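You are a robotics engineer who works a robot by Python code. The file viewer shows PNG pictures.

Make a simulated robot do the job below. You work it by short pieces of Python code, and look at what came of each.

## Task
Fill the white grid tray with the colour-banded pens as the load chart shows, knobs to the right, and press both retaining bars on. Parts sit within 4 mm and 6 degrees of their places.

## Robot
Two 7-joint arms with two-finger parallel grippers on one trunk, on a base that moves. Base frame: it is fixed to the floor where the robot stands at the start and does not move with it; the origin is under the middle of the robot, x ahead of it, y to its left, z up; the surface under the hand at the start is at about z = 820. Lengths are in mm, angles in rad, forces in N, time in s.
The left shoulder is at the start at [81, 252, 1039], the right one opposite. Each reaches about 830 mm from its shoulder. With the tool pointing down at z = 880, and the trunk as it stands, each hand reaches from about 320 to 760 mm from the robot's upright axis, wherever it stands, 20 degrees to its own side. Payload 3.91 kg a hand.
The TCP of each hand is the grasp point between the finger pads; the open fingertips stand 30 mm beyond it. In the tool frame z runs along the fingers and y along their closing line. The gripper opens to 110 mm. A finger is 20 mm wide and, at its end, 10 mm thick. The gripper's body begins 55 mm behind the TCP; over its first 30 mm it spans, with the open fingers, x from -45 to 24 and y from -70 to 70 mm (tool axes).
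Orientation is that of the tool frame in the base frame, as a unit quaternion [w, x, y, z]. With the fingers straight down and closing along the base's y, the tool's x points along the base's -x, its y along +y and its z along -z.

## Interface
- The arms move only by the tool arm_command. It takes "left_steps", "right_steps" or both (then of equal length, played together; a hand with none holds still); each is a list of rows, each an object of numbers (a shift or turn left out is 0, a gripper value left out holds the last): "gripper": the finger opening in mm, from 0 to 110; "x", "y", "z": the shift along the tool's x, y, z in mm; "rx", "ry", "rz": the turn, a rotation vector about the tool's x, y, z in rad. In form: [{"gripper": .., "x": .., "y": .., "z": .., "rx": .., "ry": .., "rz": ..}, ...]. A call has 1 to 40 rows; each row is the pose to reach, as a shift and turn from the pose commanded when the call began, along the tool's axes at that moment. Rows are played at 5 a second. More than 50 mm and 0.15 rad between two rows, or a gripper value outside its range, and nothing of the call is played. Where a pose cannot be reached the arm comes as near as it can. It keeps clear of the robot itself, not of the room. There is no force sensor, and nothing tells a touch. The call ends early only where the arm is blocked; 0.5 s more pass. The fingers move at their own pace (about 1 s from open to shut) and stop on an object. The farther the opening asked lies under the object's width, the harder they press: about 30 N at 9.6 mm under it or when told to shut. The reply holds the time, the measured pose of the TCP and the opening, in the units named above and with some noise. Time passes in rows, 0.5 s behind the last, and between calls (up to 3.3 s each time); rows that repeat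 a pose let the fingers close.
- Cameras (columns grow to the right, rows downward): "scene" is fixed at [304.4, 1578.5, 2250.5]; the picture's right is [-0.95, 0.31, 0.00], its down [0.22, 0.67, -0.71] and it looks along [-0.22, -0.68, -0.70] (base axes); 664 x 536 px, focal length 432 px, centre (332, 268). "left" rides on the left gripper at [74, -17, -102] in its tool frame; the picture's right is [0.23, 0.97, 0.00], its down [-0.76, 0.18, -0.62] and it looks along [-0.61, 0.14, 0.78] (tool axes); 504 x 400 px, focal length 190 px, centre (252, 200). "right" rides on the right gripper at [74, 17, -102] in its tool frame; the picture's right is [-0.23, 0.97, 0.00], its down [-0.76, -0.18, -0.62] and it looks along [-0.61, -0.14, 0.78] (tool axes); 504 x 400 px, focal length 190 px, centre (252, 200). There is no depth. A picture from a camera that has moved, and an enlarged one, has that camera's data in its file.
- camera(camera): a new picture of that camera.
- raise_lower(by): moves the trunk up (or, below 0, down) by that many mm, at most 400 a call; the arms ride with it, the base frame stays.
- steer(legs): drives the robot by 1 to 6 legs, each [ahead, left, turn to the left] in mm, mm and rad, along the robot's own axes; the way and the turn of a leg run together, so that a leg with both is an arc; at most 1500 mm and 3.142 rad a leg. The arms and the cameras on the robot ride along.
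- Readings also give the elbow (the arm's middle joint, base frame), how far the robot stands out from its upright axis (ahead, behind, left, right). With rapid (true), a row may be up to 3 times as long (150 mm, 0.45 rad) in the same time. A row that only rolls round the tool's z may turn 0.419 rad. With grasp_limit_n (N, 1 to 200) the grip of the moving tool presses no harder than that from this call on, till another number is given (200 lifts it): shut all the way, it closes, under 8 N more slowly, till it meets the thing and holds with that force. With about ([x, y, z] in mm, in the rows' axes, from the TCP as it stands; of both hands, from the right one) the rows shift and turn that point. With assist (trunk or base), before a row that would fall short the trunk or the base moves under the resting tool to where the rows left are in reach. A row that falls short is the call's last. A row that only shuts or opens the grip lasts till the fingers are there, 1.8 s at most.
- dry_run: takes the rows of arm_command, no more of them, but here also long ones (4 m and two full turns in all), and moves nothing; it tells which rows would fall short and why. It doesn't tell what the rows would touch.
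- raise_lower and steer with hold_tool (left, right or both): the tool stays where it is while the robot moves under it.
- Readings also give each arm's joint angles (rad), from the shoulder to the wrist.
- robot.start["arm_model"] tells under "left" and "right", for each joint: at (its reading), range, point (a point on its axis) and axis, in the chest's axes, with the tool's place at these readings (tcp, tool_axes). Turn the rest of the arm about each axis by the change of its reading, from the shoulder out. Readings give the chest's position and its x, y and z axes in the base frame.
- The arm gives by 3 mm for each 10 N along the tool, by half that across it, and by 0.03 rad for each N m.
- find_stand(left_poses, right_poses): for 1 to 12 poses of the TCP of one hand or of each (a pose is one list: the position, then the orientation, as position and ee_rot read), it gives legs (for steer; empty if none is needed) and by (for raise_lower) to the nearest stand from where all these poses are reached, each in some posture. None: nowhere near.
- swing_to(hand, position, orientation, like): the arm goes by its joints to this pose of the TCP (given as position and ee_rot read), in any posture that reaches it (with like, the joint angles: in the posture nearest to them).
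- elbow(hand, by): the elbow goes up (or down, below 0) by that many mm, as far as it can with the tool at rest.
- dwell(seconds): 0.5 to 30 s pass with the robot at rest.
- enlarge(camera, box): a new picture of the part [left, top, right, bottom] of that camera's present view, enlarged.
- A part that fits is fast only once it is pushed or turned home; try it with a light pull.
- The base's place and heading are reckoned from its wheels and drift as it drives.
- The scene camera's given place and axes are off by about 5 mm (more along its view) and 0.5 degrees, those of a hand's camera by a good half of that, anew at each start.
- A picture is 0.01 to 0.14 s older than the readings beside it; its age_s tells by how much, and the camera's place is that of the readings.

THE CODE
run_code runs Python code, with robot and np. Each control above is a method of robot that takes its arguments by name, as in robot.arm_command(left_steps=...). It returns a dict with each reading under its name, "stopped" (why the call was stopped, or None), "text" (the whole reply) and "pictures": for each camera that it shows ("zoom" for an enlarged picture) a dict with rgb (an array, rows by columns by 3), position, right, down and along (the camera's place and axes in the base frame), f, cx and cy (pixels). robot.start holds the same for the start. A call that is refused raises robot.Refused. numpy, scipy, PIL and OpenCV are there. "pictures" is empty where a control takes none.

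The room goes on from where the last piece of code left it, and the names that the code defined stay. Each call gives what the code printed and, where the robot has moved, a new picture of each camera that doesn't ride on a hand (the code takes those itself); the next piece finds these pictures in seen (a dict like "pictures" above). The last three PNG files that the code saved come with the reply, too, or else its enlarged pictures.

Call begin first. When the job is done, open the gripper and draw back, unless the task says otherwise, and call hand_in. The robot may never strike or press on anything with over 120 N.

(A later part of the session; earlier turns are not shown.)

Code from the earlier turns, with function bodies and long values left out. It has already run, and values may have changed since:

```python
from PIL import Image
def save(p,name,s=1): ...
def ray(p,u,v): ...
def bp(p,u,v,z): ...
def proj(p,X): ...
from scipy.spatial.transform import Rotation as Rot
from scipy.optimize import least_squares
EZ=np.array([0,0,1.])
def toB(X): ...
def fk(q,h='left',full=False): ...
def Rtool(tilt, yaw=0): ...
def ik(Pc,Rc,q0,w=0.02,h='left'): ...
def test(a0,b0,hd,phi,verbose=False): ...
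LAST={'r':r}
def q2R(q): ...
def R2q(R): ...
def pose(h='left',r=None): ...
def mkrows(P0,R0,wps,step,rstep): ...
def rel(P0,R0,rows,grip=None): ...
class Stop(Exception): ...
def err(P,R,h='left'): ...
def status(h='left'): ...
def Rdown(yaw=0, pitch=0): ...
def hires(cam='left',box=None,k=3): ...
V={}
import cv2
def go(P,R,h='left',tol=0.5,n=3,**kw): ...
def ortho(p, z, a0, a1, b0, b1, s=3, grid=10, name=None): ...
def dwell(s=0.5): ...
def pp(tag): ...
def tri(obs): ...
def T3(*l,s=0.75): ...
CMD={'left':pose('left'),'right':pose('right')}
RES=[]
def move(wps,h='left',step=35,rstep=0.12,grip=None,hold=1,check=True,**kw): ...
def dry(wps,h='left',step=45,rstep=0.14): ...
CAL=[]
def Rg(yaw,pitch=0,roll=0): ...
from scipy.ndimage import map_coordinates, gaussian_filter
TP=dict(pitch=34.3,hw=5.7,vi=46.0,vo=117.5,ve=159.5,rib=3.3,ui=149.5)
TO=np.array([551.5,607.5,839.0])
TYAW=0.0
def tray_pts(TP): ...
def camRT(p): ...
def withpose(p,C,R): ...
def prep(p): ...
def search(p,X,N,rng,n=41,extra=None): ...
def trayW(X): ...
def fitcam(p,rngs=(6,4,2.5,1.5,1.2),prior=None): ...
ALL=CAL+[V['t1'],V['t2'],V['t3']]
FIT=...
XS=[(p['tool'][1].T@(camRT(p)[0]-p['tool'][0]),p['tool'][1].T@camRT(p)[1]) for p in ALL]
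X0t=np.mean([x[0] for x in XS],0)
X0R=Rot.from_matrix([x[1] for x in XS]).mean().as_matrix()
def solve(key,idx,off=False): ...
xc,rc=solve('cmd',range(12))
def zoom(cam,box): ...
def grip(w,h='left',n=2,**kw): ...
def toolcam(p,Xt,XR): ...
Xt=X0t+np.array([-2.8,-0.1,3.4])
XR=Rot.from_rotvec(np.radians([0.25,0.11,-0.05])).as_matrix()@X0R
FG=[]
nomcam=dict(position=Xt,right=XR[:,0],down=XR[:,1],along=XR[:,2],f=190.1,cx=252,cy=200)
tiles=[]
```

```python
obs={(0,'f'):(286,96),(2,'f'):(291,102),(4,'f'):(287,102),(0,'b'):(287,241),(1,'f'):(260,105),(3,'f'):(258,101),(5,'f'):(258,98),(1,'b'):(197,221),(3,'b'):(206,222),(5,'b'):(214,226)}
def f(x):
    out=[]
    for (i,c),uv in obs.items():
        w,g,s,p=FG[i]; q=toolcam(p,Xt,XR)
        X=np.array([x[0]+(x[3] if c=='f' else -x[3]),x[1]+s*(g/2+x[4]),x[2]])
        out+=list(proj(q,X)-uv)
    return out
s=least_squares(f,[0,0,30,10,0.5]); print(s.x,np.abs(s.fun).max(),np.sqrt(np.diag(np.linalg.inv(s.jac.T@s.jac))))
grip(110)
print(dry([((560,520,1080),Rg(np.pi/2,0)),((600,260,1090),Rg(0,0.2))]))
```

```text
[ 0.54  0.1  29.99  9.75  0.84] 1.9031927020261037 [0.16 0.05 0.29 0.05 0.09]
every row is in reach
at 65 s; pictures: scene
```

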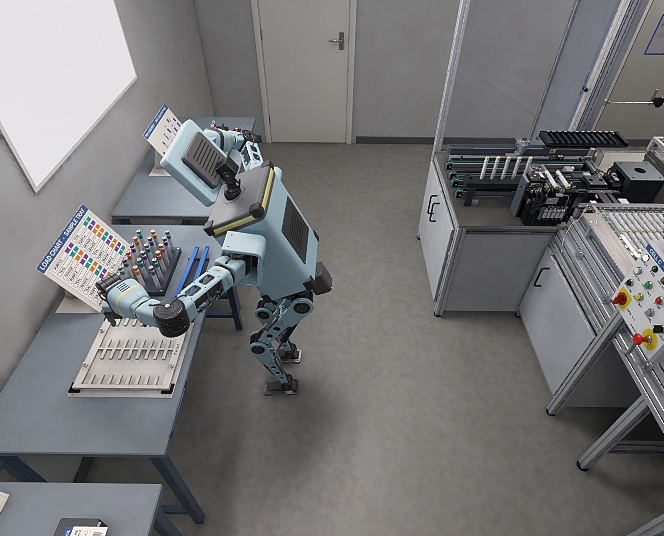

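```python
Xt=Xt+np.array([-0.4,-0.1,0])
k=34.0/34.3
for kk in TP: TP[kk]=float(TP[kk]*k)
# re-label the commanded pose by the mean residual
E=np.array([np.r_[x[3],x[4]] for x in RES if x[0]=='left']); m=E.mean(0); Pm=np.mean([x[1] for x in RES if x[0]=='left'],0); print(m,E.std(0))
dR=Rot.from_rotvec(np.radians(m[3:])).as_matrix()
def relab(P,R): return Pm+m[:3]+dR@(P-Pm), dR@R
CMD['left']=relab(*CMD['left'])
for p in CAL: p['cmd']=relab(*p['cmd'])
RES=[]
def cal(p,key='cmd'):
    P,R=p[key] if key in p else p['tool']
    return withpose(p,P+R@Xt,R@XR)
def toolfrom(q):
    C,Rc=camRT(q); R=Rc@XR.T; return C-R@Xt,R
TO=np.array([550.8,606.7,838.])
for it in range(2):
    FIT=[fitcam(cal(p),rngs=(4,2.5,1.5,1.2)) for p in ALL]
    D=np.array([np.r_[toolfrom(q)[0]-(p.get('cmd',p['tool']))[0],np.degrees(Rot.from_matrix(toolfrom(q)[1]@(p.get('cmd',p['tool']))[1].T).as_rotvec())] for p,q in zip(ALL,FIT)])
    print(D.mean(0),D.std(0)); TO=TO-D.mean(0)[:3]; TYAW-=np.radians(D.mean(0)[5]); print(TO,np.degrees(TYAW),TP)
def shot(k=4,box=[0,0,504,300],cam='left'):
    p=hires(cam,box,k); p['cmd']=CMD[cam]; return cal(p) if cam=='left' else p
print(move([((560,520,1080),Rg(np.pi/2,0)),((610,200,1080),Rg(0,0.25))],hold=3)); status()
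V['r1']=shot(); save(V['r1'],'r1.png',0.75)
print(move([((620,190,1080),Rg(np.pi/2,0.25))],hold=3)); status()
V['r2']=shot(); save(V['r2'],'r2.png',0.75)
```

```text
[ 1.97  0.55 -2.63  0.19 -0.02 -0.09] [0.75 0.6  1.09 0.1  0.1  0.14]
[-0.13 -0.07 -0.41  0.06  0.03 -0.13] [0.48 0.94 0.76 0.12 0.17 0.08]
[550.93 606.77 838.41] 0.12544781405740726 {'pitch': 34.0, 'hw': 5.67814735472127, 'vi': 45.667296553944716, 'vo': 115.70940539326833, 've': 158.10495626822157, 'rib': 3.413305455862603, 'ui': 148.1924198250729}
[-0.02  0.01  0.    0.05  0.03 -0.  ] [0.47 0.96 0.76 0.12 0.17 0.08]
[550.95 606.76 838.41] 0.12594218294376955 {'pitch': 34.0, 'hw': 5.67814735472127, 'vi': 45.667296553944716, 'vo': 115.70940539326833, 've': 158.10495626822157, 'rib': 3.413305455862603, 'ui': 148.1924198250729}
(array([ 2.55, -0.29,  0.8 ]), array([ 0.27,  0.06, -0.07]))
t 69.3 left P [ 612.55  199.71 1080.8 ] grip 110.1 q [2.192, 0.131, -1.497, 1.082, 1.899, -1.876, 1.031] elbow [ 465.6   430.22 1210.3 ] chest [ 115.73  171.   1158.2 ]
(array([0.83, 1.35, 0.  ]), array([ 0.29, -0.29,  0.  ]))
t 72.8 left P [ 620.83  191.35 1080.  ] grip 110.1 q [2.267, 0.321, -1.59, 1.4, 1.901, -1.445, 2.67] elbow [ 453.53  496.61 1226.6 ] chest [ 117.85  170.98 1157.5 ]
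at 73 s; pictures: scene, r1.png, r2.png
```

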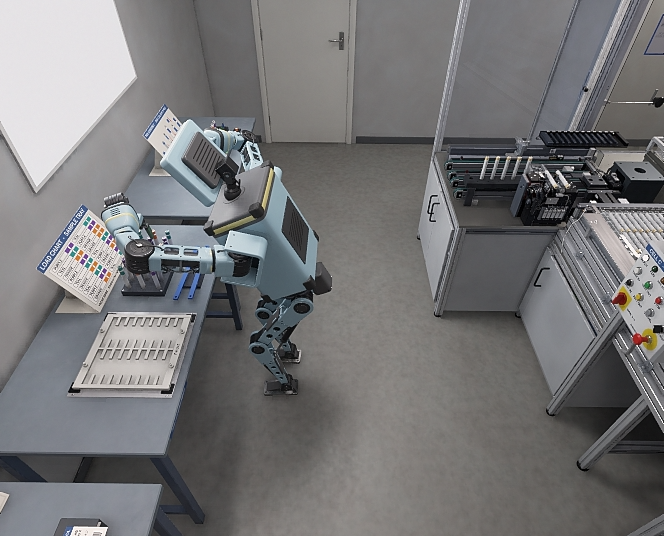

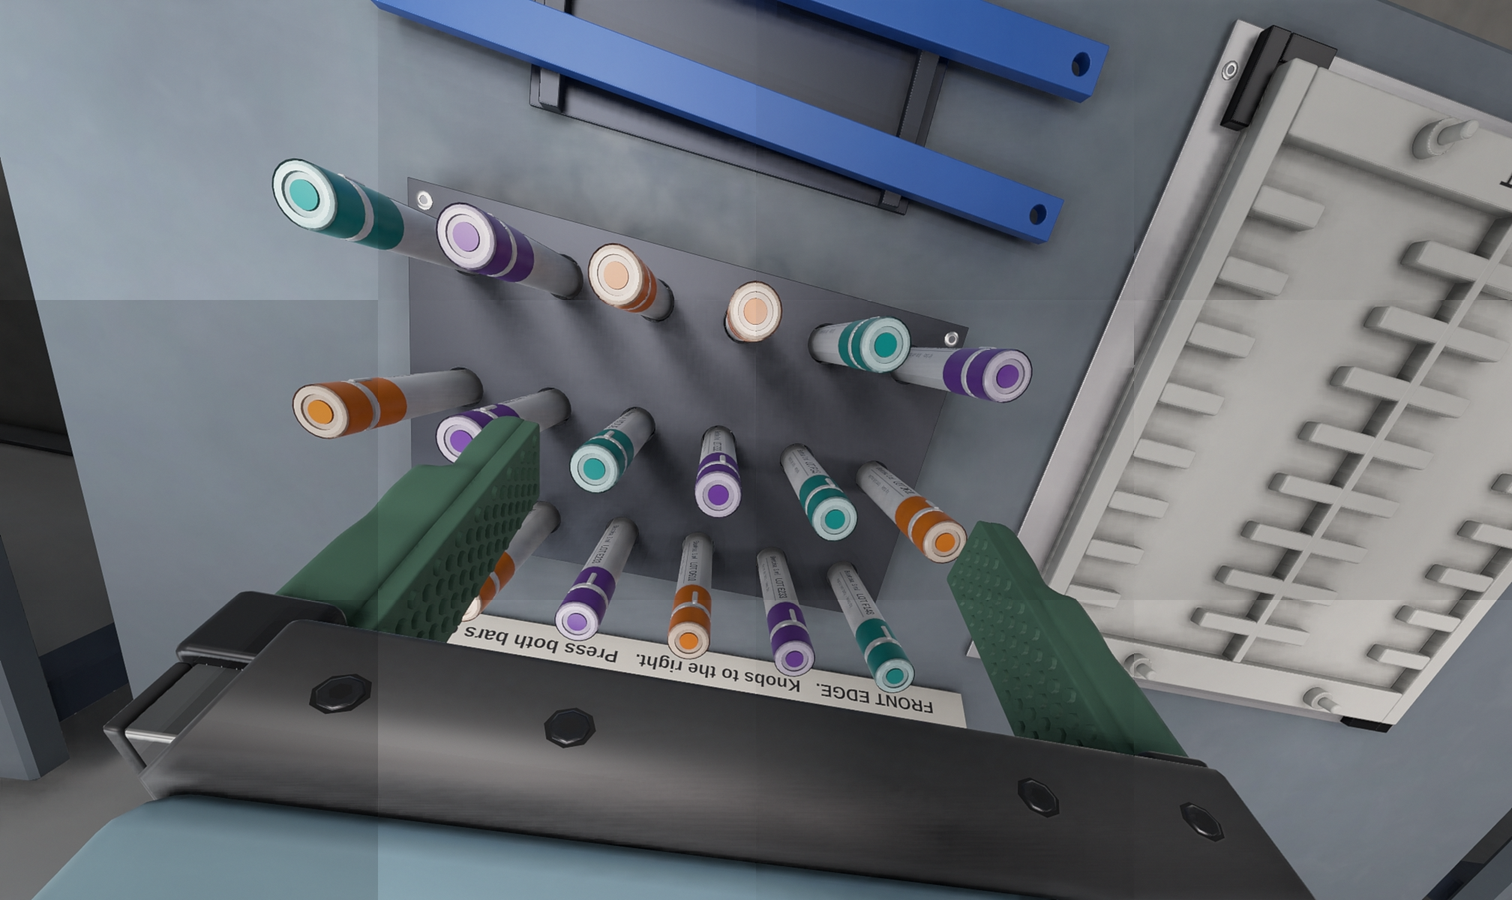

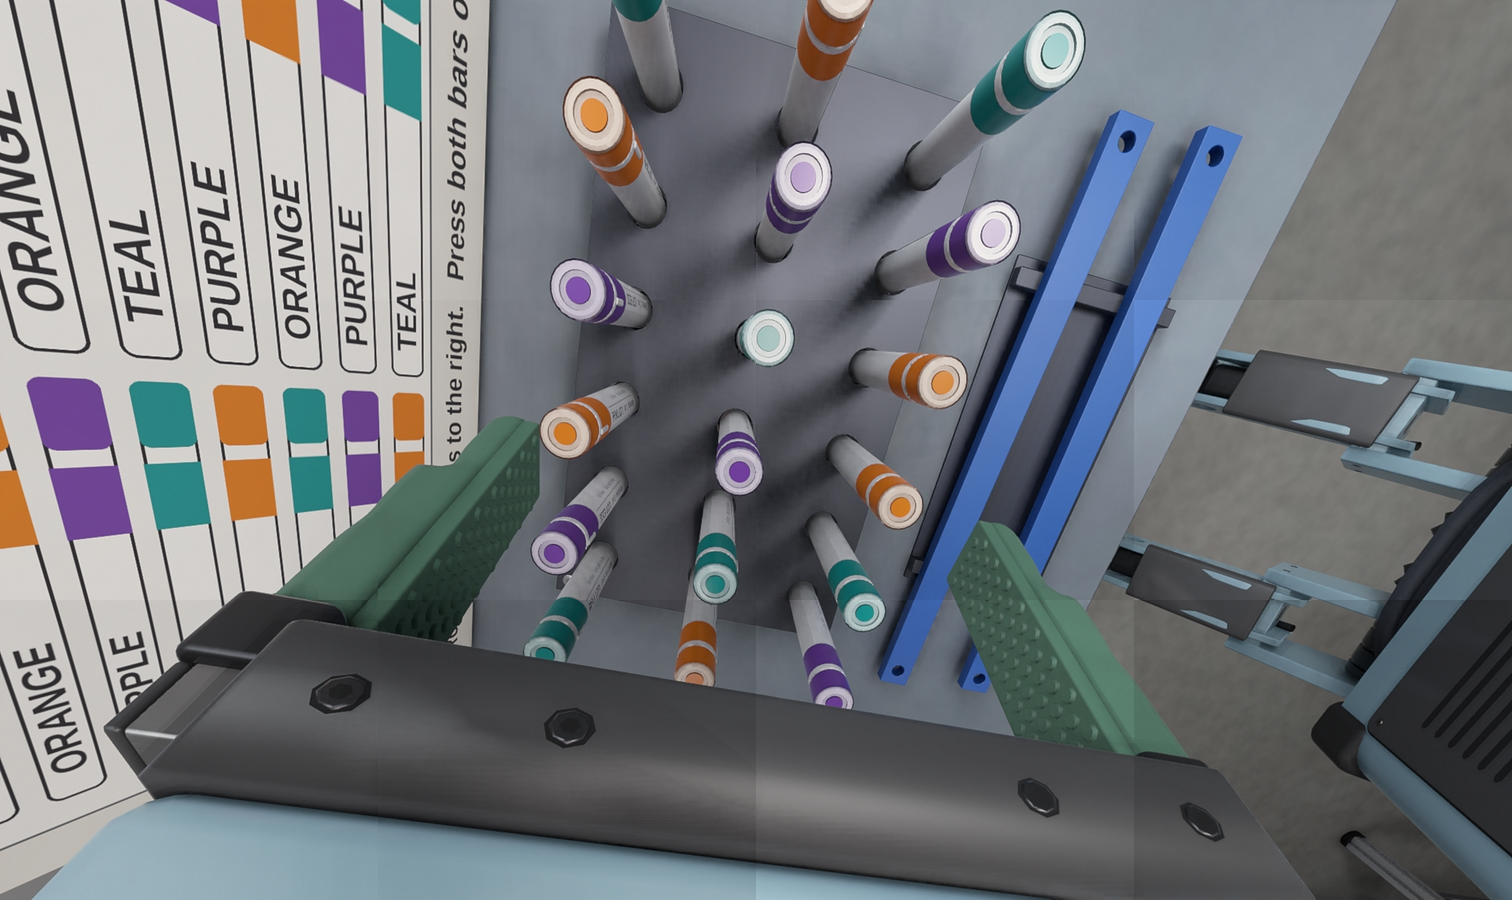

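```python
tops={(0,0):((1007,375),(834,704)),(0,1):((886,344),(863,612)),(0,2):((755,311),(899,507)),(0,3):((616,275),(942,382)),(0,4):((465,235),(993,231)),(0,5):((303,195),(1055,47)),
(1,0):((944,542),(694,679)),(1,1):((833,520),(715,583)),(1,2):((717,494),(739,471)),(1,3):((594,468),(767,338)),(1,4):((461,440),(803,175)),
(2,0):((894,676),(544,657)),(2,1):((794,658),(554,553)),(2,2):((688,641),(565,433)),(2,3):((577,622),(578,290))}
for kx,(u1,u2) in tops.items(): print(kx,*T3(('r1',*u1),('r2',*u2)))
print('barhole back L',T3(('r1',1038,213),('r2',897,670)))
print('barhole front L',T3(('r1',1080,63),('r2',979,678)))
print('bar corner',T3(('r1',1048,240),('r2',882,680)))
print('rack corner FR',T3(('r1',408,178),('r2',996,118)))
o=ortho(V['r1'],975,520,730,20,330,s=4,grid=10,name='o1.png')
print(dry([((620,420,1080),Rg(np.pi/2,0)),((625,400,985),Rtool(np.radians(78)))]))
```

```text
(0, 0) [553.83 289.85 967.36] [0.21 0.21]
(0, 1) [553.61 241.68 964.16] [0.13 0.13]
(0, 2) [553.97 191.55 966.09] [0.16 0.16]
(0, 3) [553.82 142.   966.34] [0.49 0.49]
(0, 4) [553.48  91.76 965.56] [0.54 0.54]
(0, 5) [554.02  42.41 966.87] [0.73 0.73]
(1, 0) [622.09 290.5  965.11] [0.17 0.17]
(1, 1) [622.09 240.07 967.12] [0.29 0.29]
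(1, 2) [621.94 191.22 965.35] [0.18 0.18]
(1, 3) [622.1  141.81 964.43] [0.24 0.24]
(1, 4) [621.88  91.64 965.07] [0.46 0.46]
(2, 0) [689.86 290.28 966.89] [0.21 0.21]
(2, 1) [690.31 241.17 964.78] [0.29 0.29]
(2, 2) [689.94 191.22 966.53] [0.5 0.5]
(2, 3) [689.86 142.07 966.82] [0.59 0.59]
barhole back L (array([466.  , 336.83, 833.34]), array([0.07, 0.07]))
barhole front L (array([405.83, 328.11, 840.04]), array([0.02, 0.02]))
bar corner (array([478.  , 343.72, 840.86]), array([0.45, 0.45]))
rack corner FR (array([530.11,  22.74, 857.3 ]), array([0.69, 0.69]))
every row is in reach
at 73 s; pictures: scene, o1.png
```

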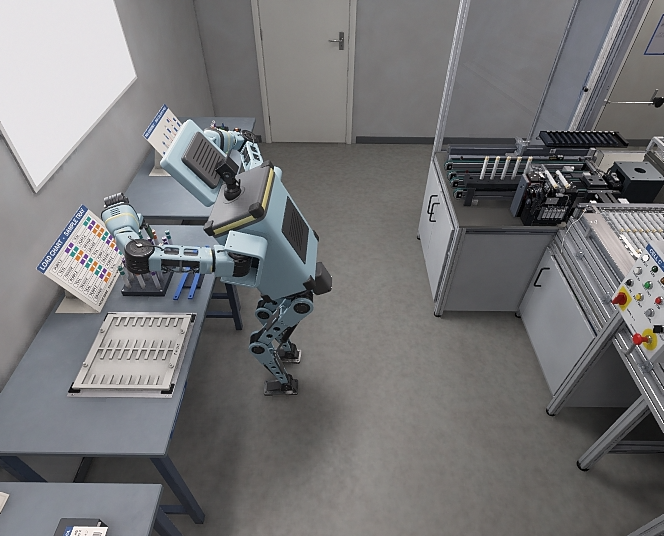

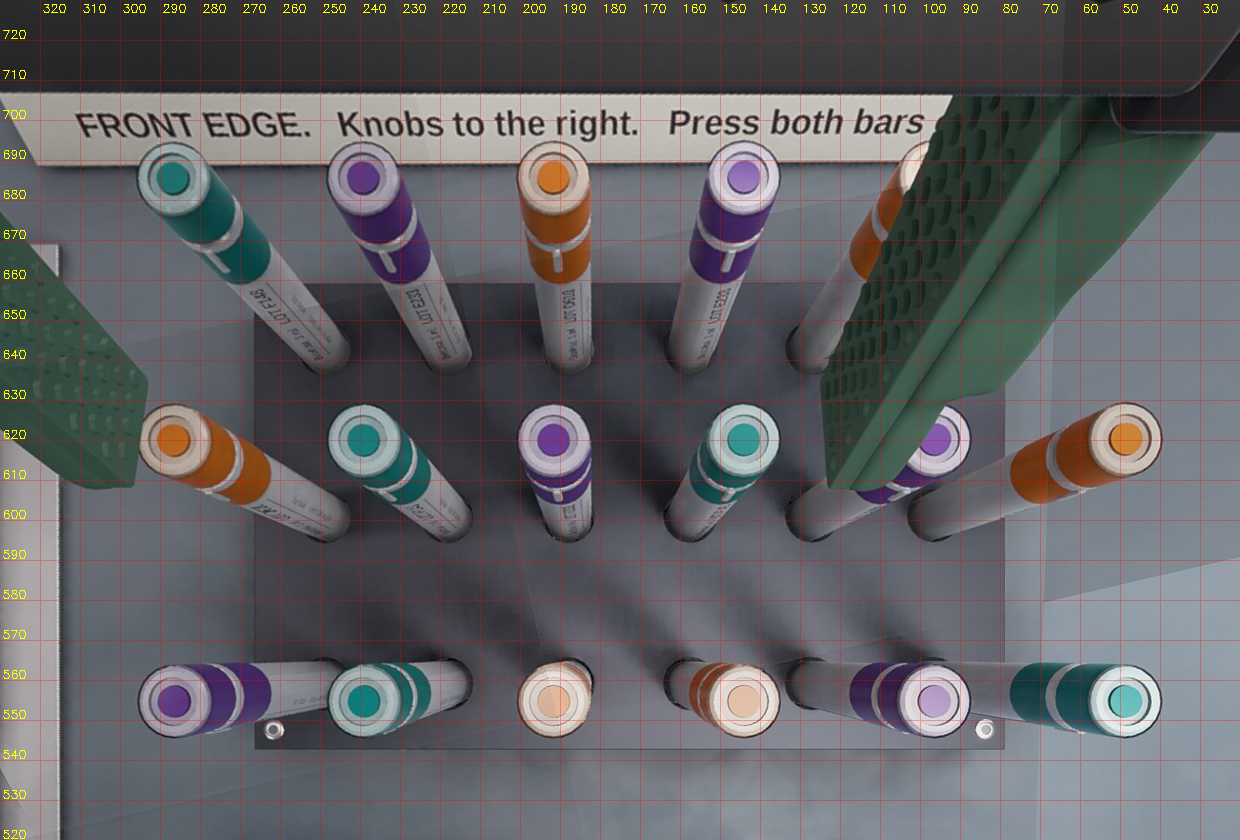

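```python
PHI=np.radians(80)
print(move([((620,420,1080),Rg(np.pi/2,0)),((622,400,1000),Rtool(PHI))],hold=3)); status()
V['s1']=shot(); save(V['s1'],'s1.png',0.75)
p=zoom('scene',[50,170,270,400]); save(p,'z.png',1.6)
```

```text
(array([0.24, 0.71, 0.3 ]), array([-0.03,  0.15,  0.07]))
t 77.3 left P [ 622.24  400.71 1000.3 ] grip 110.1 q [1.491, 0.97, -1.131, 1.415, 2.691, -1.168, 1.593] elbow [ 328.55  682.02 1055.  ] chest [ 115.47  171.75 1160.4 ]
at 77 s; pictures: scene, s1.png, z.png
```

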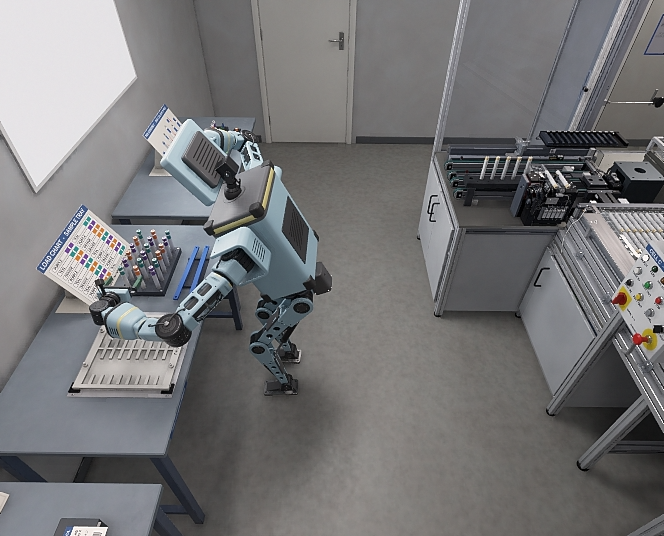

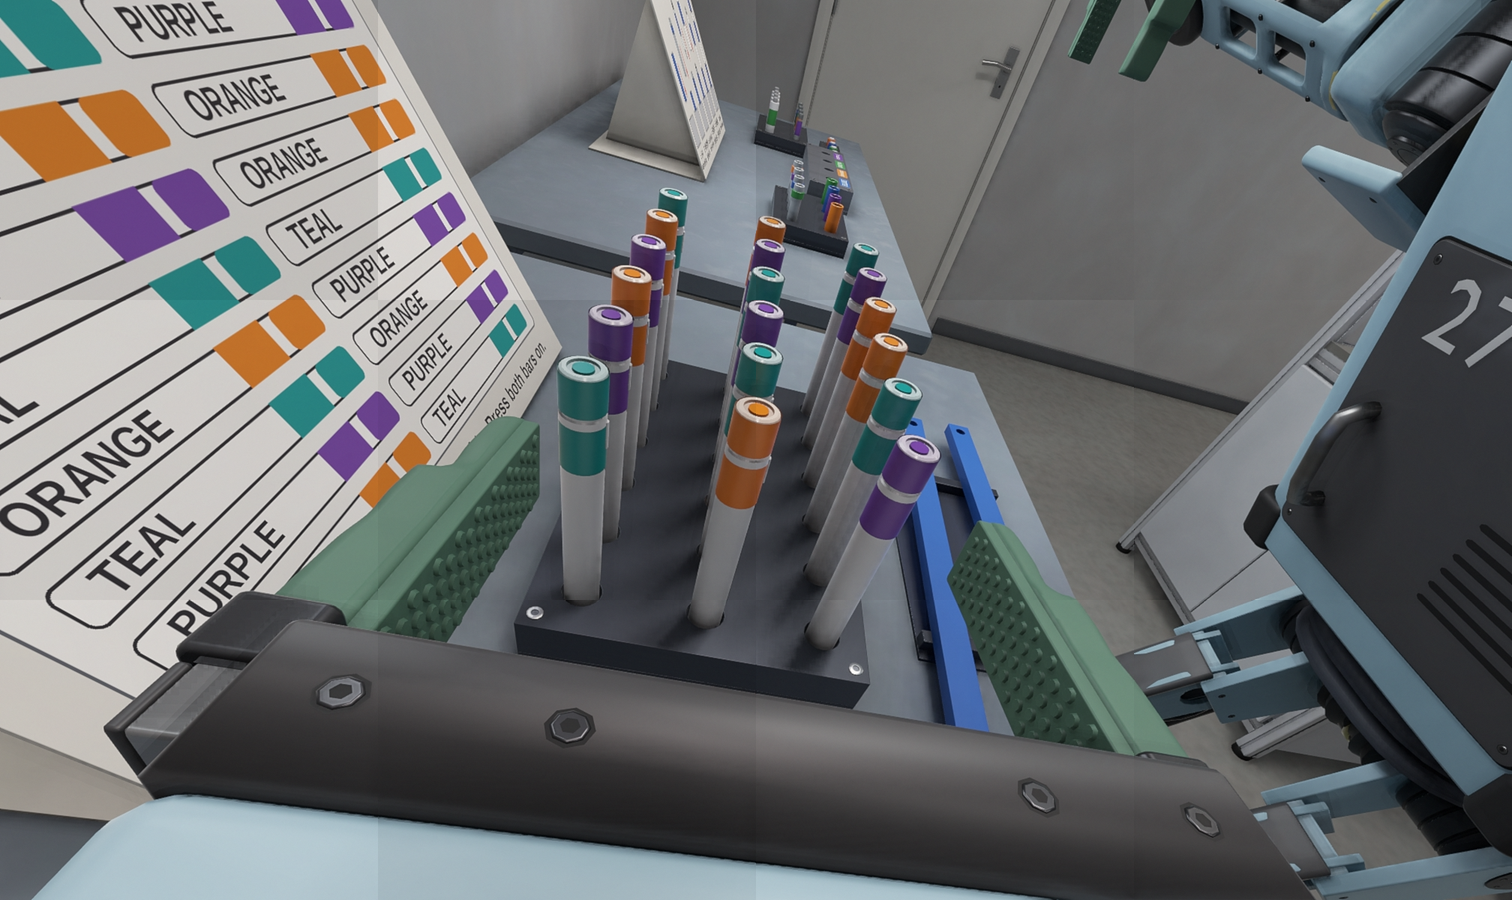

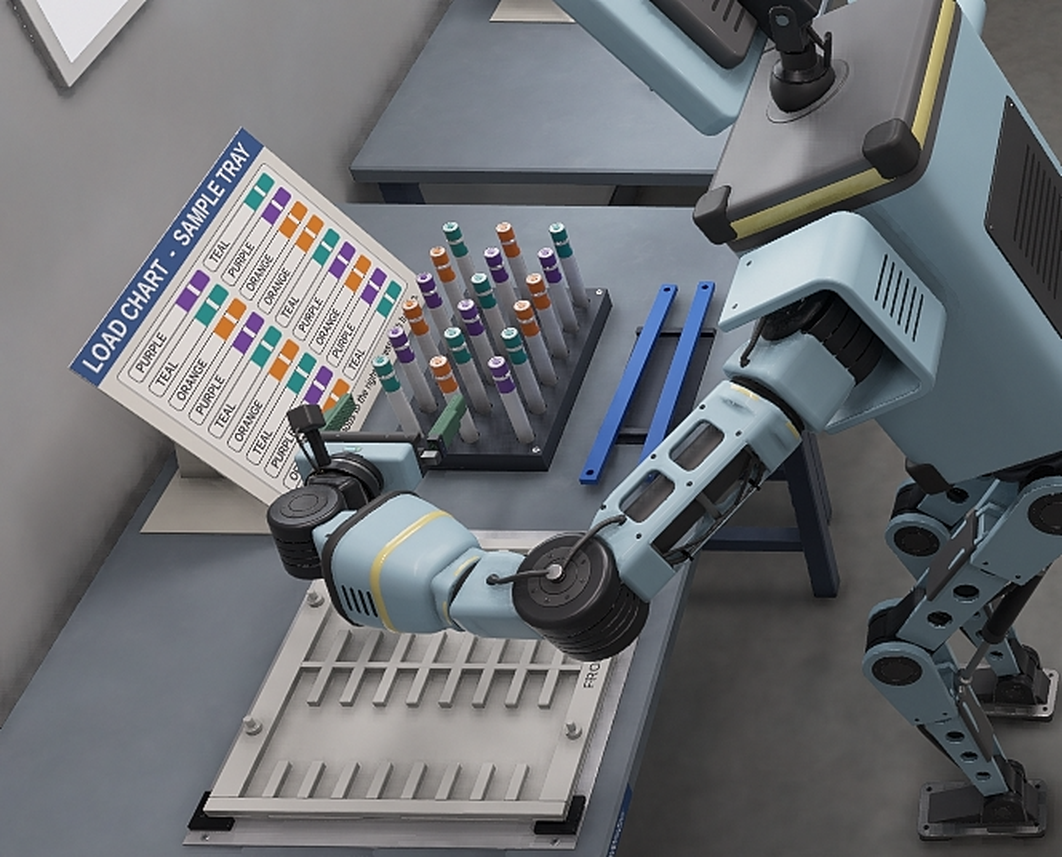

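```python
for kx,u3 in {(0,0):(919,447),(0,1):(903,387),(0,2):(889,341),(0,3):(879,304),(0,4):(872,273),(0,5):(867,248),(1,0):(758,408),(1,1):(762,353),(1,2):(765,308),(2,0):(583,367),(2,1):(611,313),(2,2):(632,273),(2,3):(649,240)}.items():
    print(kx,*T3(('r1',*tops[kx][0]),('r2',*tops[kx][1]),('s1',*u3)))
print('screw FL',T3(('r1',952,339),('s1',856,669)))
def vplane(p,b,a0,a1,z0,z1,s=5,grid=10,name=None):
    Zs=z1-(np.arange(int((z1-z0)*s))+0.5)/s; A=a1-(np.arange(int((a1-a0)*s))+0.5)/s
    ZZ,AA=np.meshgrid(Zs,A,indexing='ij'); X=np.stack([AA,np.full_like(AA,b),ZZ],-1)
    uv=(proj(p,X)-0.5).astype(np.float32); im=cv2.remap(np.asarray(p['rgb']),uv[...,0],uv[...,1],cv2.INTER_CUBIC); ov=im.copy()
    for a in np.arange(np.ceil(z0/grid)*grid,z1,grid):
        y=int(round((z1-a)*s-0.5)); cv2.line(ov,(0,y),(im.shape[1],y),(255,0,0),1)
        for I in (im,ov): cv2.putText(I,'%d'%a,(2,y-2),0,0.4,(255,255,0),1)
    for a in np.arange(np.ceil(a0/grid)*grid,a1,grid):
        x=int(round((a1-a)*s-0.5)); cv2.line(ov,(x,0),(x,im.shape[0]),(255,0,0),1)
        for I in (im,ov): cv2.putText(I,'%d'%a,(x+2,12),0,0.4,(255,255,0),1)
    im=cv2.addWeighted(im,0.7,ov,0.3,0)
    if name: Image.fromarray(im).save(name)
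    return im
vplane(V['s1'],290.5,520,730,810,990,name='v.png')
# tray: face of the front rim and divider ends seen from view t3 / CAL[1]
q=FIT[1]
vplane(q,TO[1]-116,540,660,820,850,s=10,grid=5,name='v2.png')
ortho(FIT[0],TO[2],370,440,480,620,s=8,grid=10,name='o1.png');
```

```text
(0, 0) [555.34 286.11 974.02] [1.27 0.95 0.44]
(0, 1) [555.71 238.33 974.01] [1.74 1.5  0.55]
(0, 2) [555.97 190.5  973.73] [1.75 0.89 0.97]
(0, 3) [555.87 142.52 973.49] [1.87 0.87 1.23]
(0, 4) [555.61  94.07 973.53] [1.95 1.04 1.07]
(0, 5) [555.36  45.71 973.36] [1.46 1.22 0.46]
(1, 0) [621.46 285.6  974.  ] [1.7  1.37 0.58]
(1, 1) [621.63 237.93 973.46] [1.24 1.04 0.42]
(1, 2) [621.54 190.14 973.7 ] [1.77 1.13 0.83]
(2, 0) [687.27 286.2  974.31] [1.53 1.06 0.63]
(2, 1) [687.11 238.   974.19] [1.91 1.33 0.87]
(2, 2) [687.37 190.27 973.98] [1.53 1.15 0.63]
(2, 3) [687.27 142.68 974.38] [1.57 1.14 0.63]
screw FL (array([537.26, 306.59, 850.45]), array([0.52, 0.52]))
at 77 s; pictures: v.png, v2.png, o1.png
```

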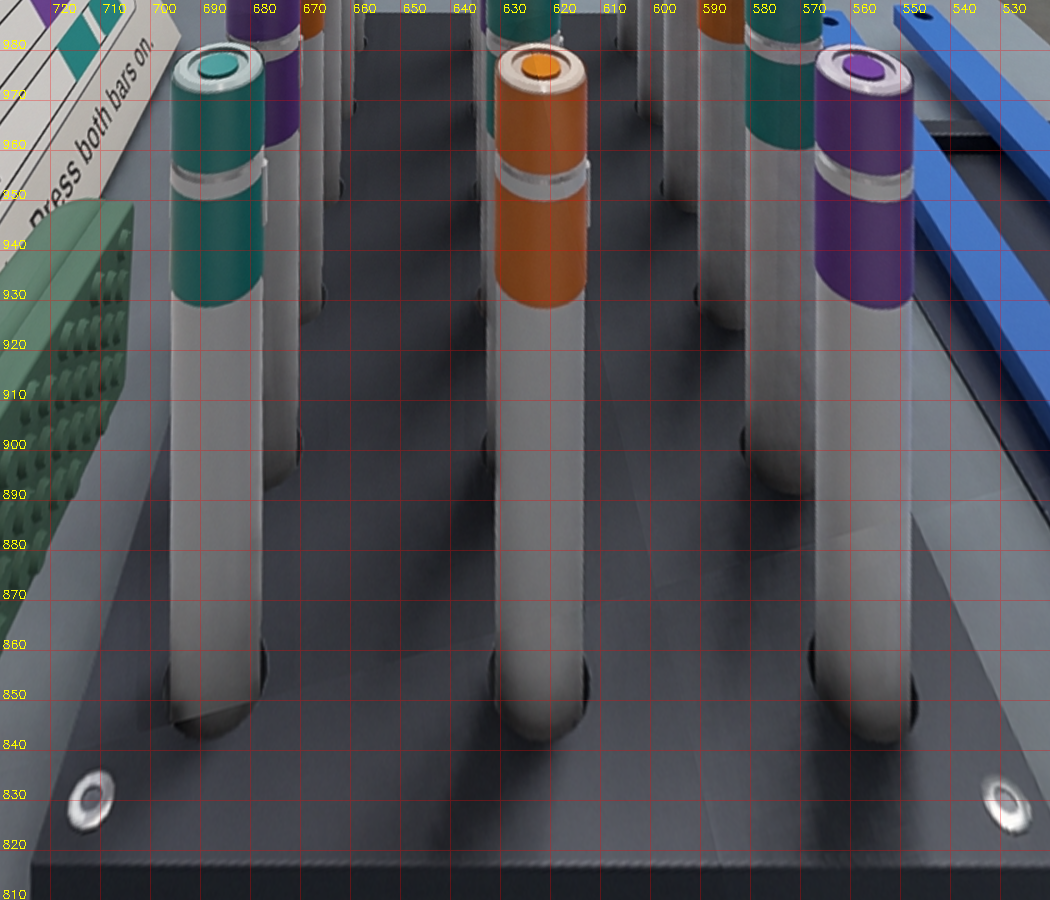

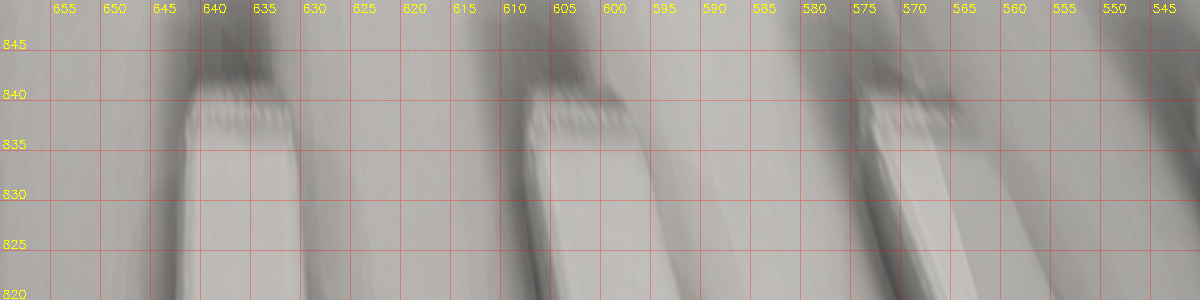

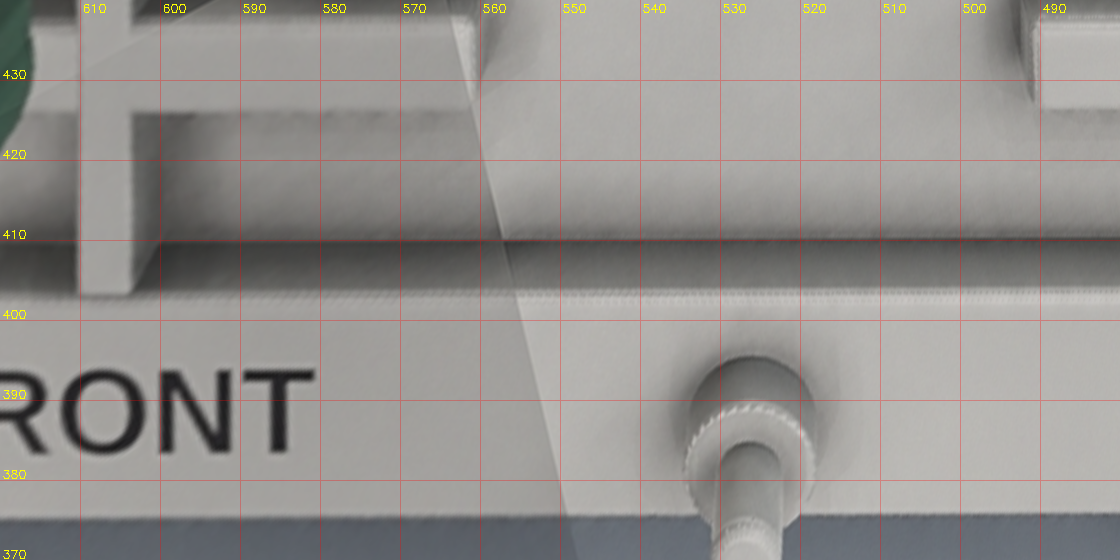

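```python
PHI=np.radians(78); RR=Rtool(PHI); RT=Rtool(PHI-np.pi/2)
ZG=917.0; ZTOP=974.0; PR=9.0
def penxy(row,col): return np.array([555.6+65.9*row,286.0-48.0*col])
def tcp_for(G,R,d): return np.array(G,float)-R@np.array([0,0,30-d])
def drawpen(p,top,axis,L=150,im=None,col=(255,0,0),r=PR):
    im=np.array(p['rgb']).copy() if im is None else im
    axis=axis/np.linalg.norm(axis); c=np.array(p['position'])
    w=(top-c)-((top-c)@axis)*axis; D=np.linalg.norm(w); w/=D; s=np.cross(axis,w); al=np.arcsin(r/D)
    for sg in (-1,1):
        for t in np.arange(0,L+1,5):
            u,v=proj(p,top-axis*t+r*(sg*np.cos(al)*s-np.sin(al)*w)); cv2.circle(im,(int(u),int(v)),1,col,-1)
    for t in (0,40,L):
        for an in np.linspace(0,2*np.pi,24,endpoint=False):
            u,v=proj(p,top-axis*t+r*(np.cos(an)*s+np.sin(an)*w)); cv2.circle(im,(int(u),int(v)),1,col,-1)
    return im
G=np.r_[penxy(1,0),ZG]
P=tcp_for(G,RR,5.5)
print(move([(P+[0,45,50],RR)],grip=40,hold=2)); status()
print(move([(P+[0,35,0],RR)],step=15,hold=3)); status()
V['s2']=shot(); im=None
for row in range(3):
    for col in range(2): im=drawpen(V['s2'],np.r_[penxy(row,col),ZTOP],EZ,L=124,im=im)
Image.fromarray(im[:950,400:1700]).save('a.png')
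p=zoom('scene',[50,210,230,400]); save(p,'z.png',1.6)
```

```text
(array([-1.93,  2.21,  0.51]), array([-0.28,  0.2 ,  0.15]))
t 78.3 left P [619.57 357.17 972.6 ] grip 40.1 q [1.407, 0.892, -1.063, 1.463, 2.559, -1.082, 1.651] elbow [ 338.05  665.52 1032.4 ] chest [ 116.62  170.88 1158.3 ]
(array([1.38, 1.08, 0.11]), array([-0.22,  0.16,  0.1 ]))
t 79.7 left P [622.88 346.04 922.2 ] grip 40.1 q [1.333, 0.826, -1.063, 1.382, 2.536, -1.082, 1.559] elbow [ 340.03  646.85 1007.  ] chest [ 116.78  170.72 1158.3 ]
at 80 s; pictures: scene, a.png, z.png
```

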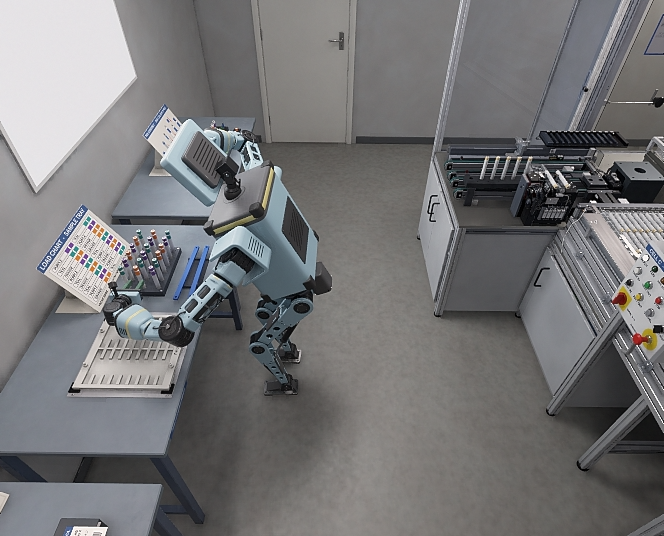

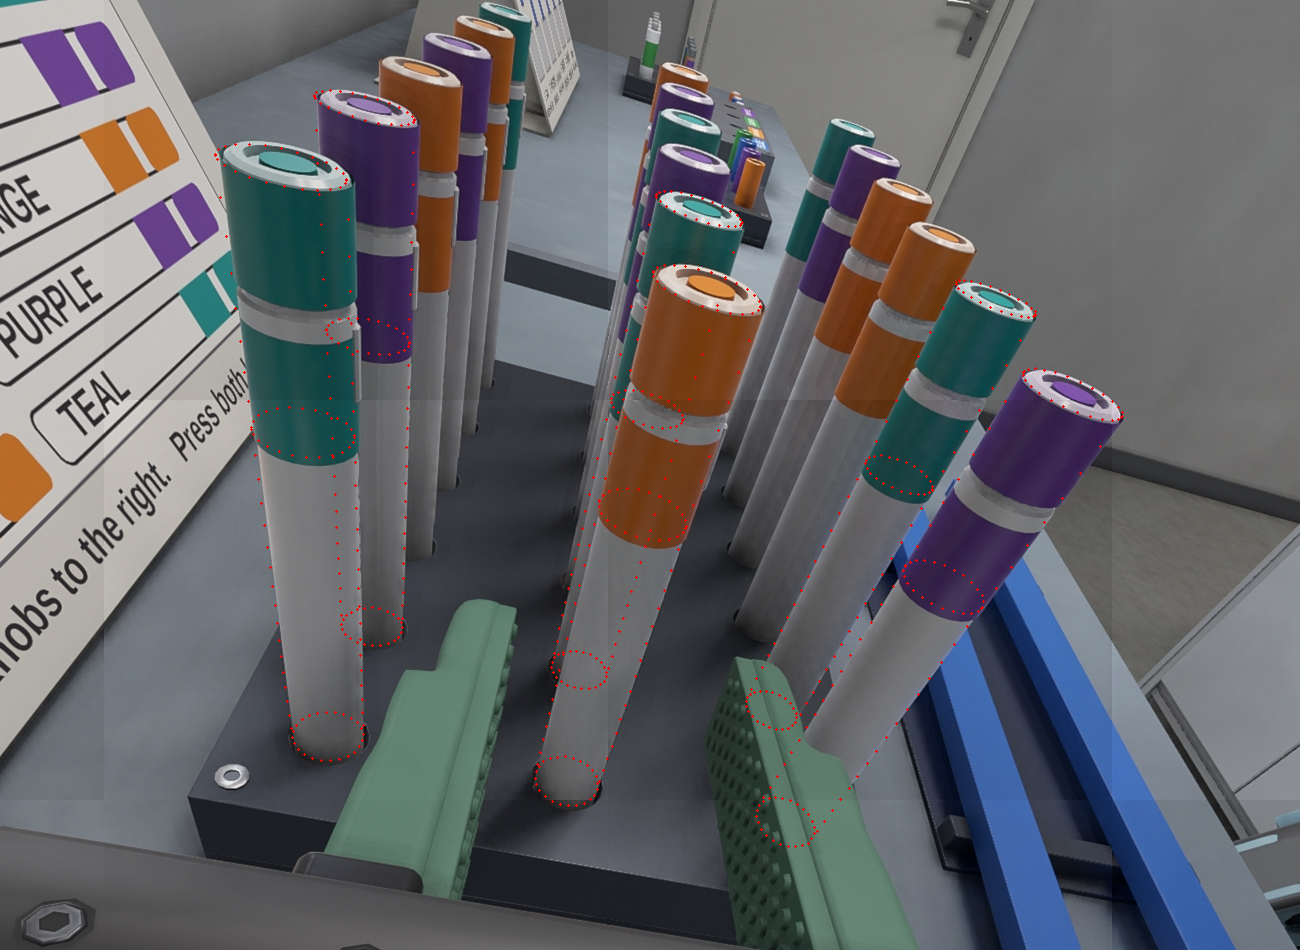

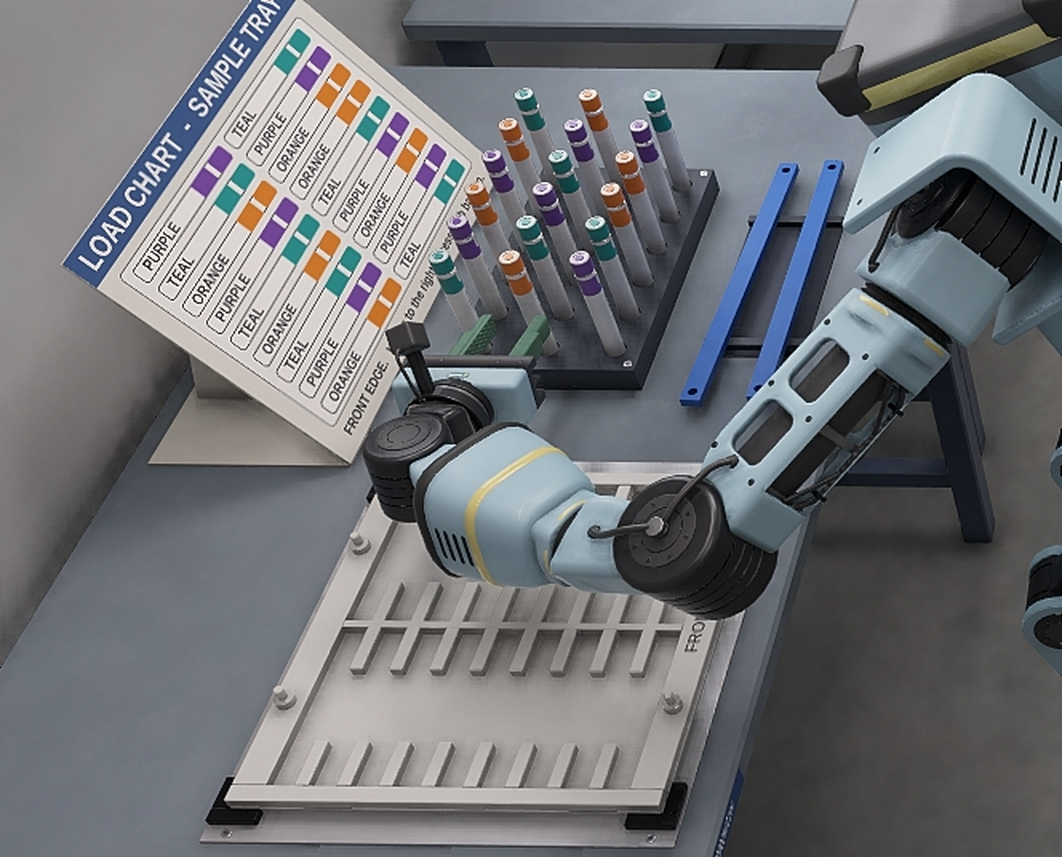

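```python
print(move([(P,RR)],step=12,hold=2))
print(grip(0,n=2,grasp_limit_n=20)); status()
def inhand(d,R=RR,zg=ZG):
    ax=R.T@EZ; return np.array([0,0,30-d])+ax*(ZTOP-zg),ax
def showhand(d,name,k=4,box=[126,0,378,300]):
    p=shot(k,box); P_,R_=CMD['left']; top,ax=inhand(d); im=drawpen(p,P_+R_@top,R_@ax); Image.fromarray(im).save(name); return p
V['g1']=showhand(5.5,'a.png')
print(move([(P+[0,0,30],RR,8),(P+[0,0,55],RR,15)],hold=2)); status()
V['g2']=showhand(5.5,'b.png')
p=zoom('scene',[90,215,200,325]); save(p,'z.png',1.6)
```

```text
(array([ 0.69, -0.33, -0.69]), array([-0.22,  0.16,  0.1 ]))
18.0
t 82.2 left P [622.1 309.6 921.9] grip 18.0 q [1.34, 0.777, -1.08, 1.422, 2.487, -1.005, 1.609] elbow [ 349.95  635.24 1001.6 ] chest [ 116.78  170.72 1158.3 ]
(array([-0.53,  1.37, -0.29]), array([0.17, 0.28, 0.16]))
t 83.9 left P [620.97 311.33 976.8 ] grip 17.9 q [1.414, 0.822, -1.059, 1.517, 2.475, -0.993, 1.742] elbow [ 351.94  648.51 1021.5 ] chest [ 116.78  170.72 1158.3 ]
at 84 s; pictures: scene, a.png, b.png, z.png
```

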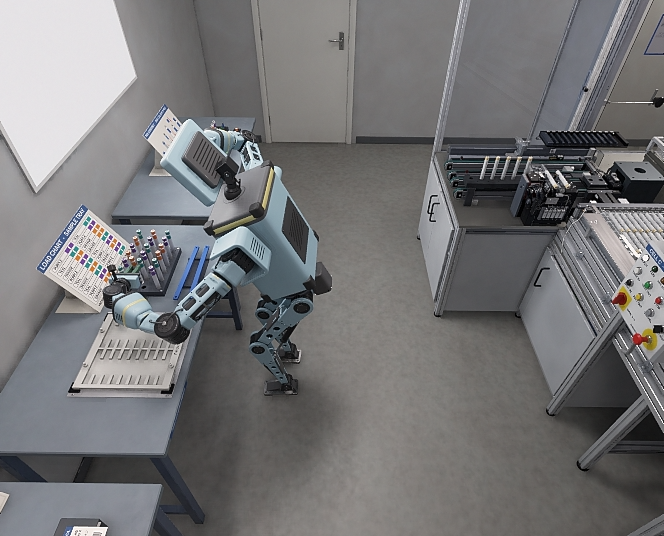

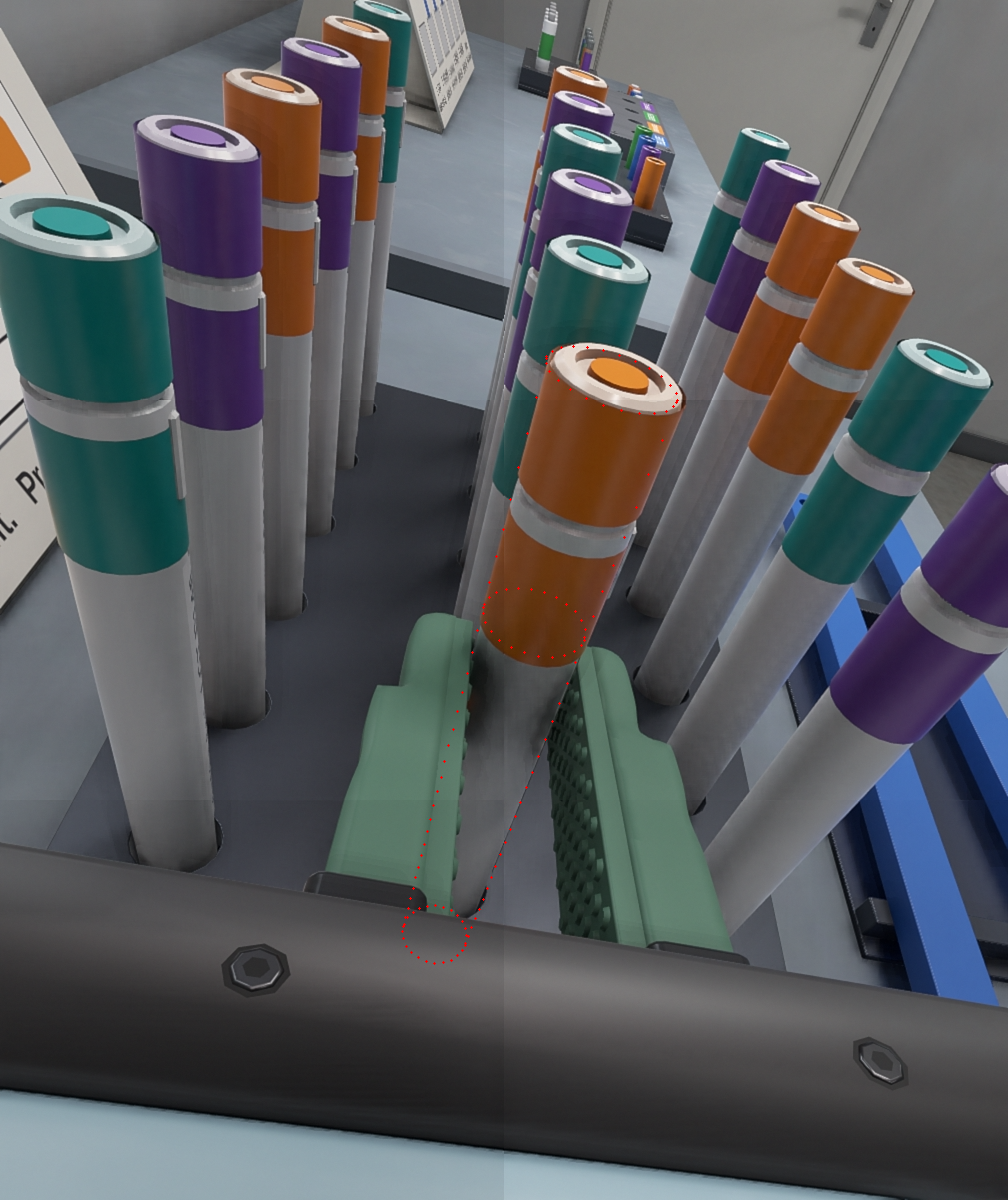

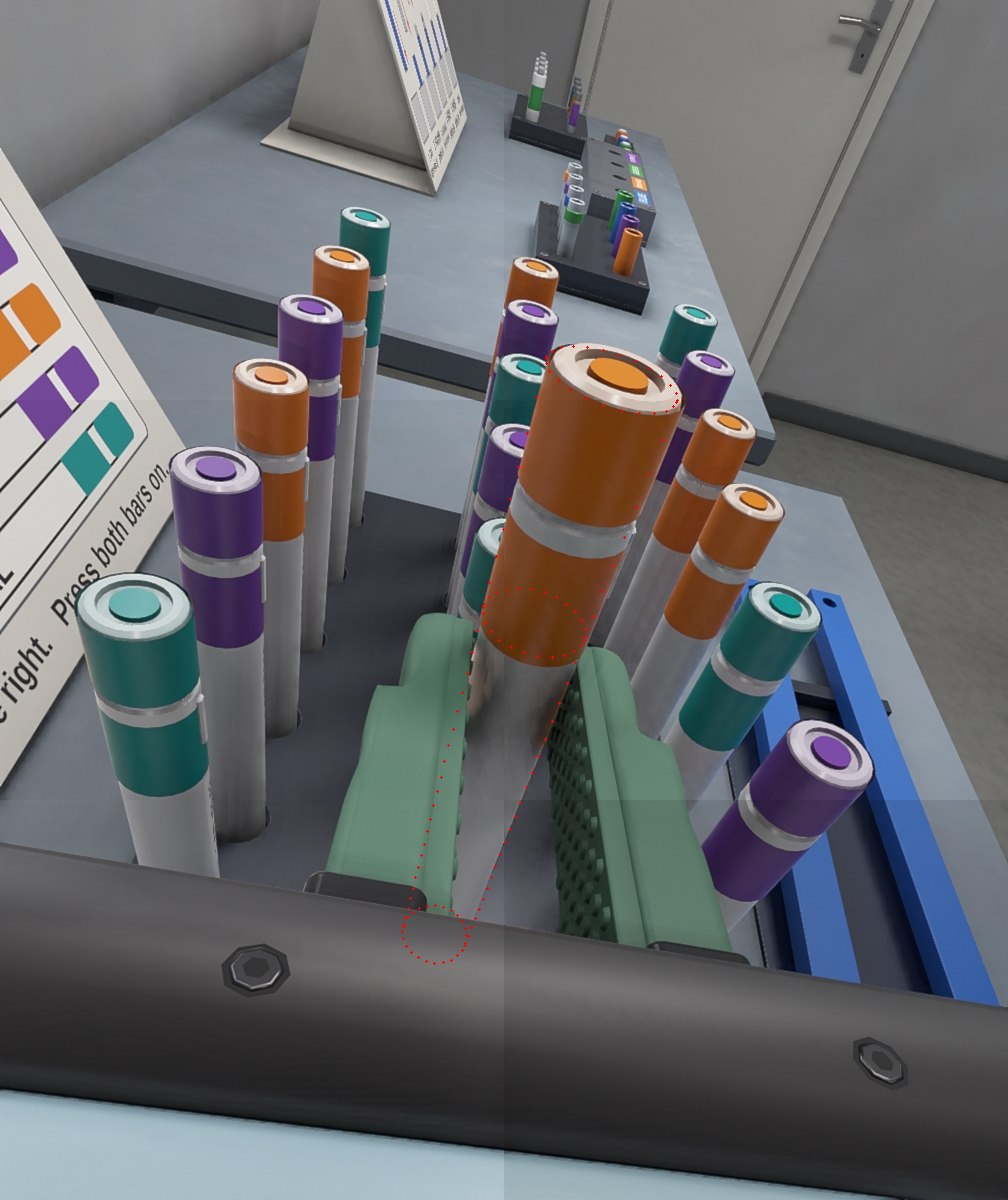

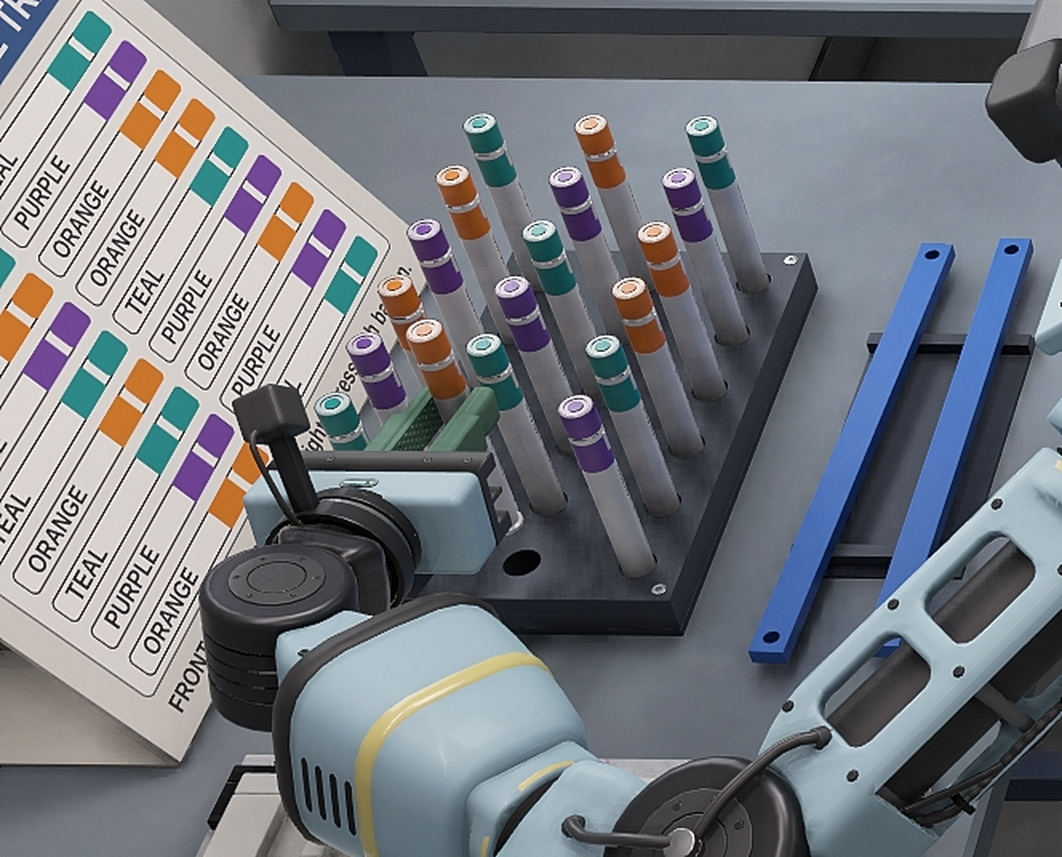

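```python
def slot(colname,i):
    return trayW(np.array([(4-i)*34.0,80.75*(1 if colname=='L' else -1),0.]))
def Rz(a): return Rot.from_rotvec([0,0,a]).as_matrix()
RTs=Rz(TYAW)@RT
S=slot('R',3); Gs=S+[0,-18,0]; Pp=tcp_for(Gs,RTs,5.5); print(S,Pp)
w=[(np.array([621,400,995.]),RR),(np.array([Pp[0],Pp[1],985]),RTs),(Pp+[0,0,35],RTs)]
print(dry(w))
print(move(w,hold=3)); status()
p=shot(4,[0,0,504,300]); q=fitcam(p,rngs=(3,2,1.5,1.2)); Pv,Rv=toolfrom(q); print('vision tool err',Pv-CMD['left'][0],np.degrees(Rot.from_matrix(Rv@CMD['left'][1].T).as_rotvec()),q['fit'][1].sum())
top,ax=inhand(5.5); im=drawpen(q,Pv+Rv@top,Rv@ax); Image.fromarray(im[:1000,300:1800]).save('a.png')
p=zoom('scene',[70,290,200,400]); save(p,'z.png',1.6); V['sc1']=p
```

```text
[585.13 526.08 838.41] [585.14 502.99 862.38]
every row is in reach
(array([ 0.4 , -0.9 ,  1.12]), array([ 0.11, -0.04, -0.04]))
t 88.6 left P [585.54 502.09 898.5 ] grip 17.9 q [1.859, 0.935, -1.552, 1.765, 1.318, -1.641, 2.419] elbow [ 358.46  673.5  1115.7 ] chest [ 114.9   171.87 1158.4 ]
vision tool err [-0.51 -1.3  -0.16] [-0.24  0.01  0.05] 240
at 89 s; pictures: scene, a.png, z.png
```

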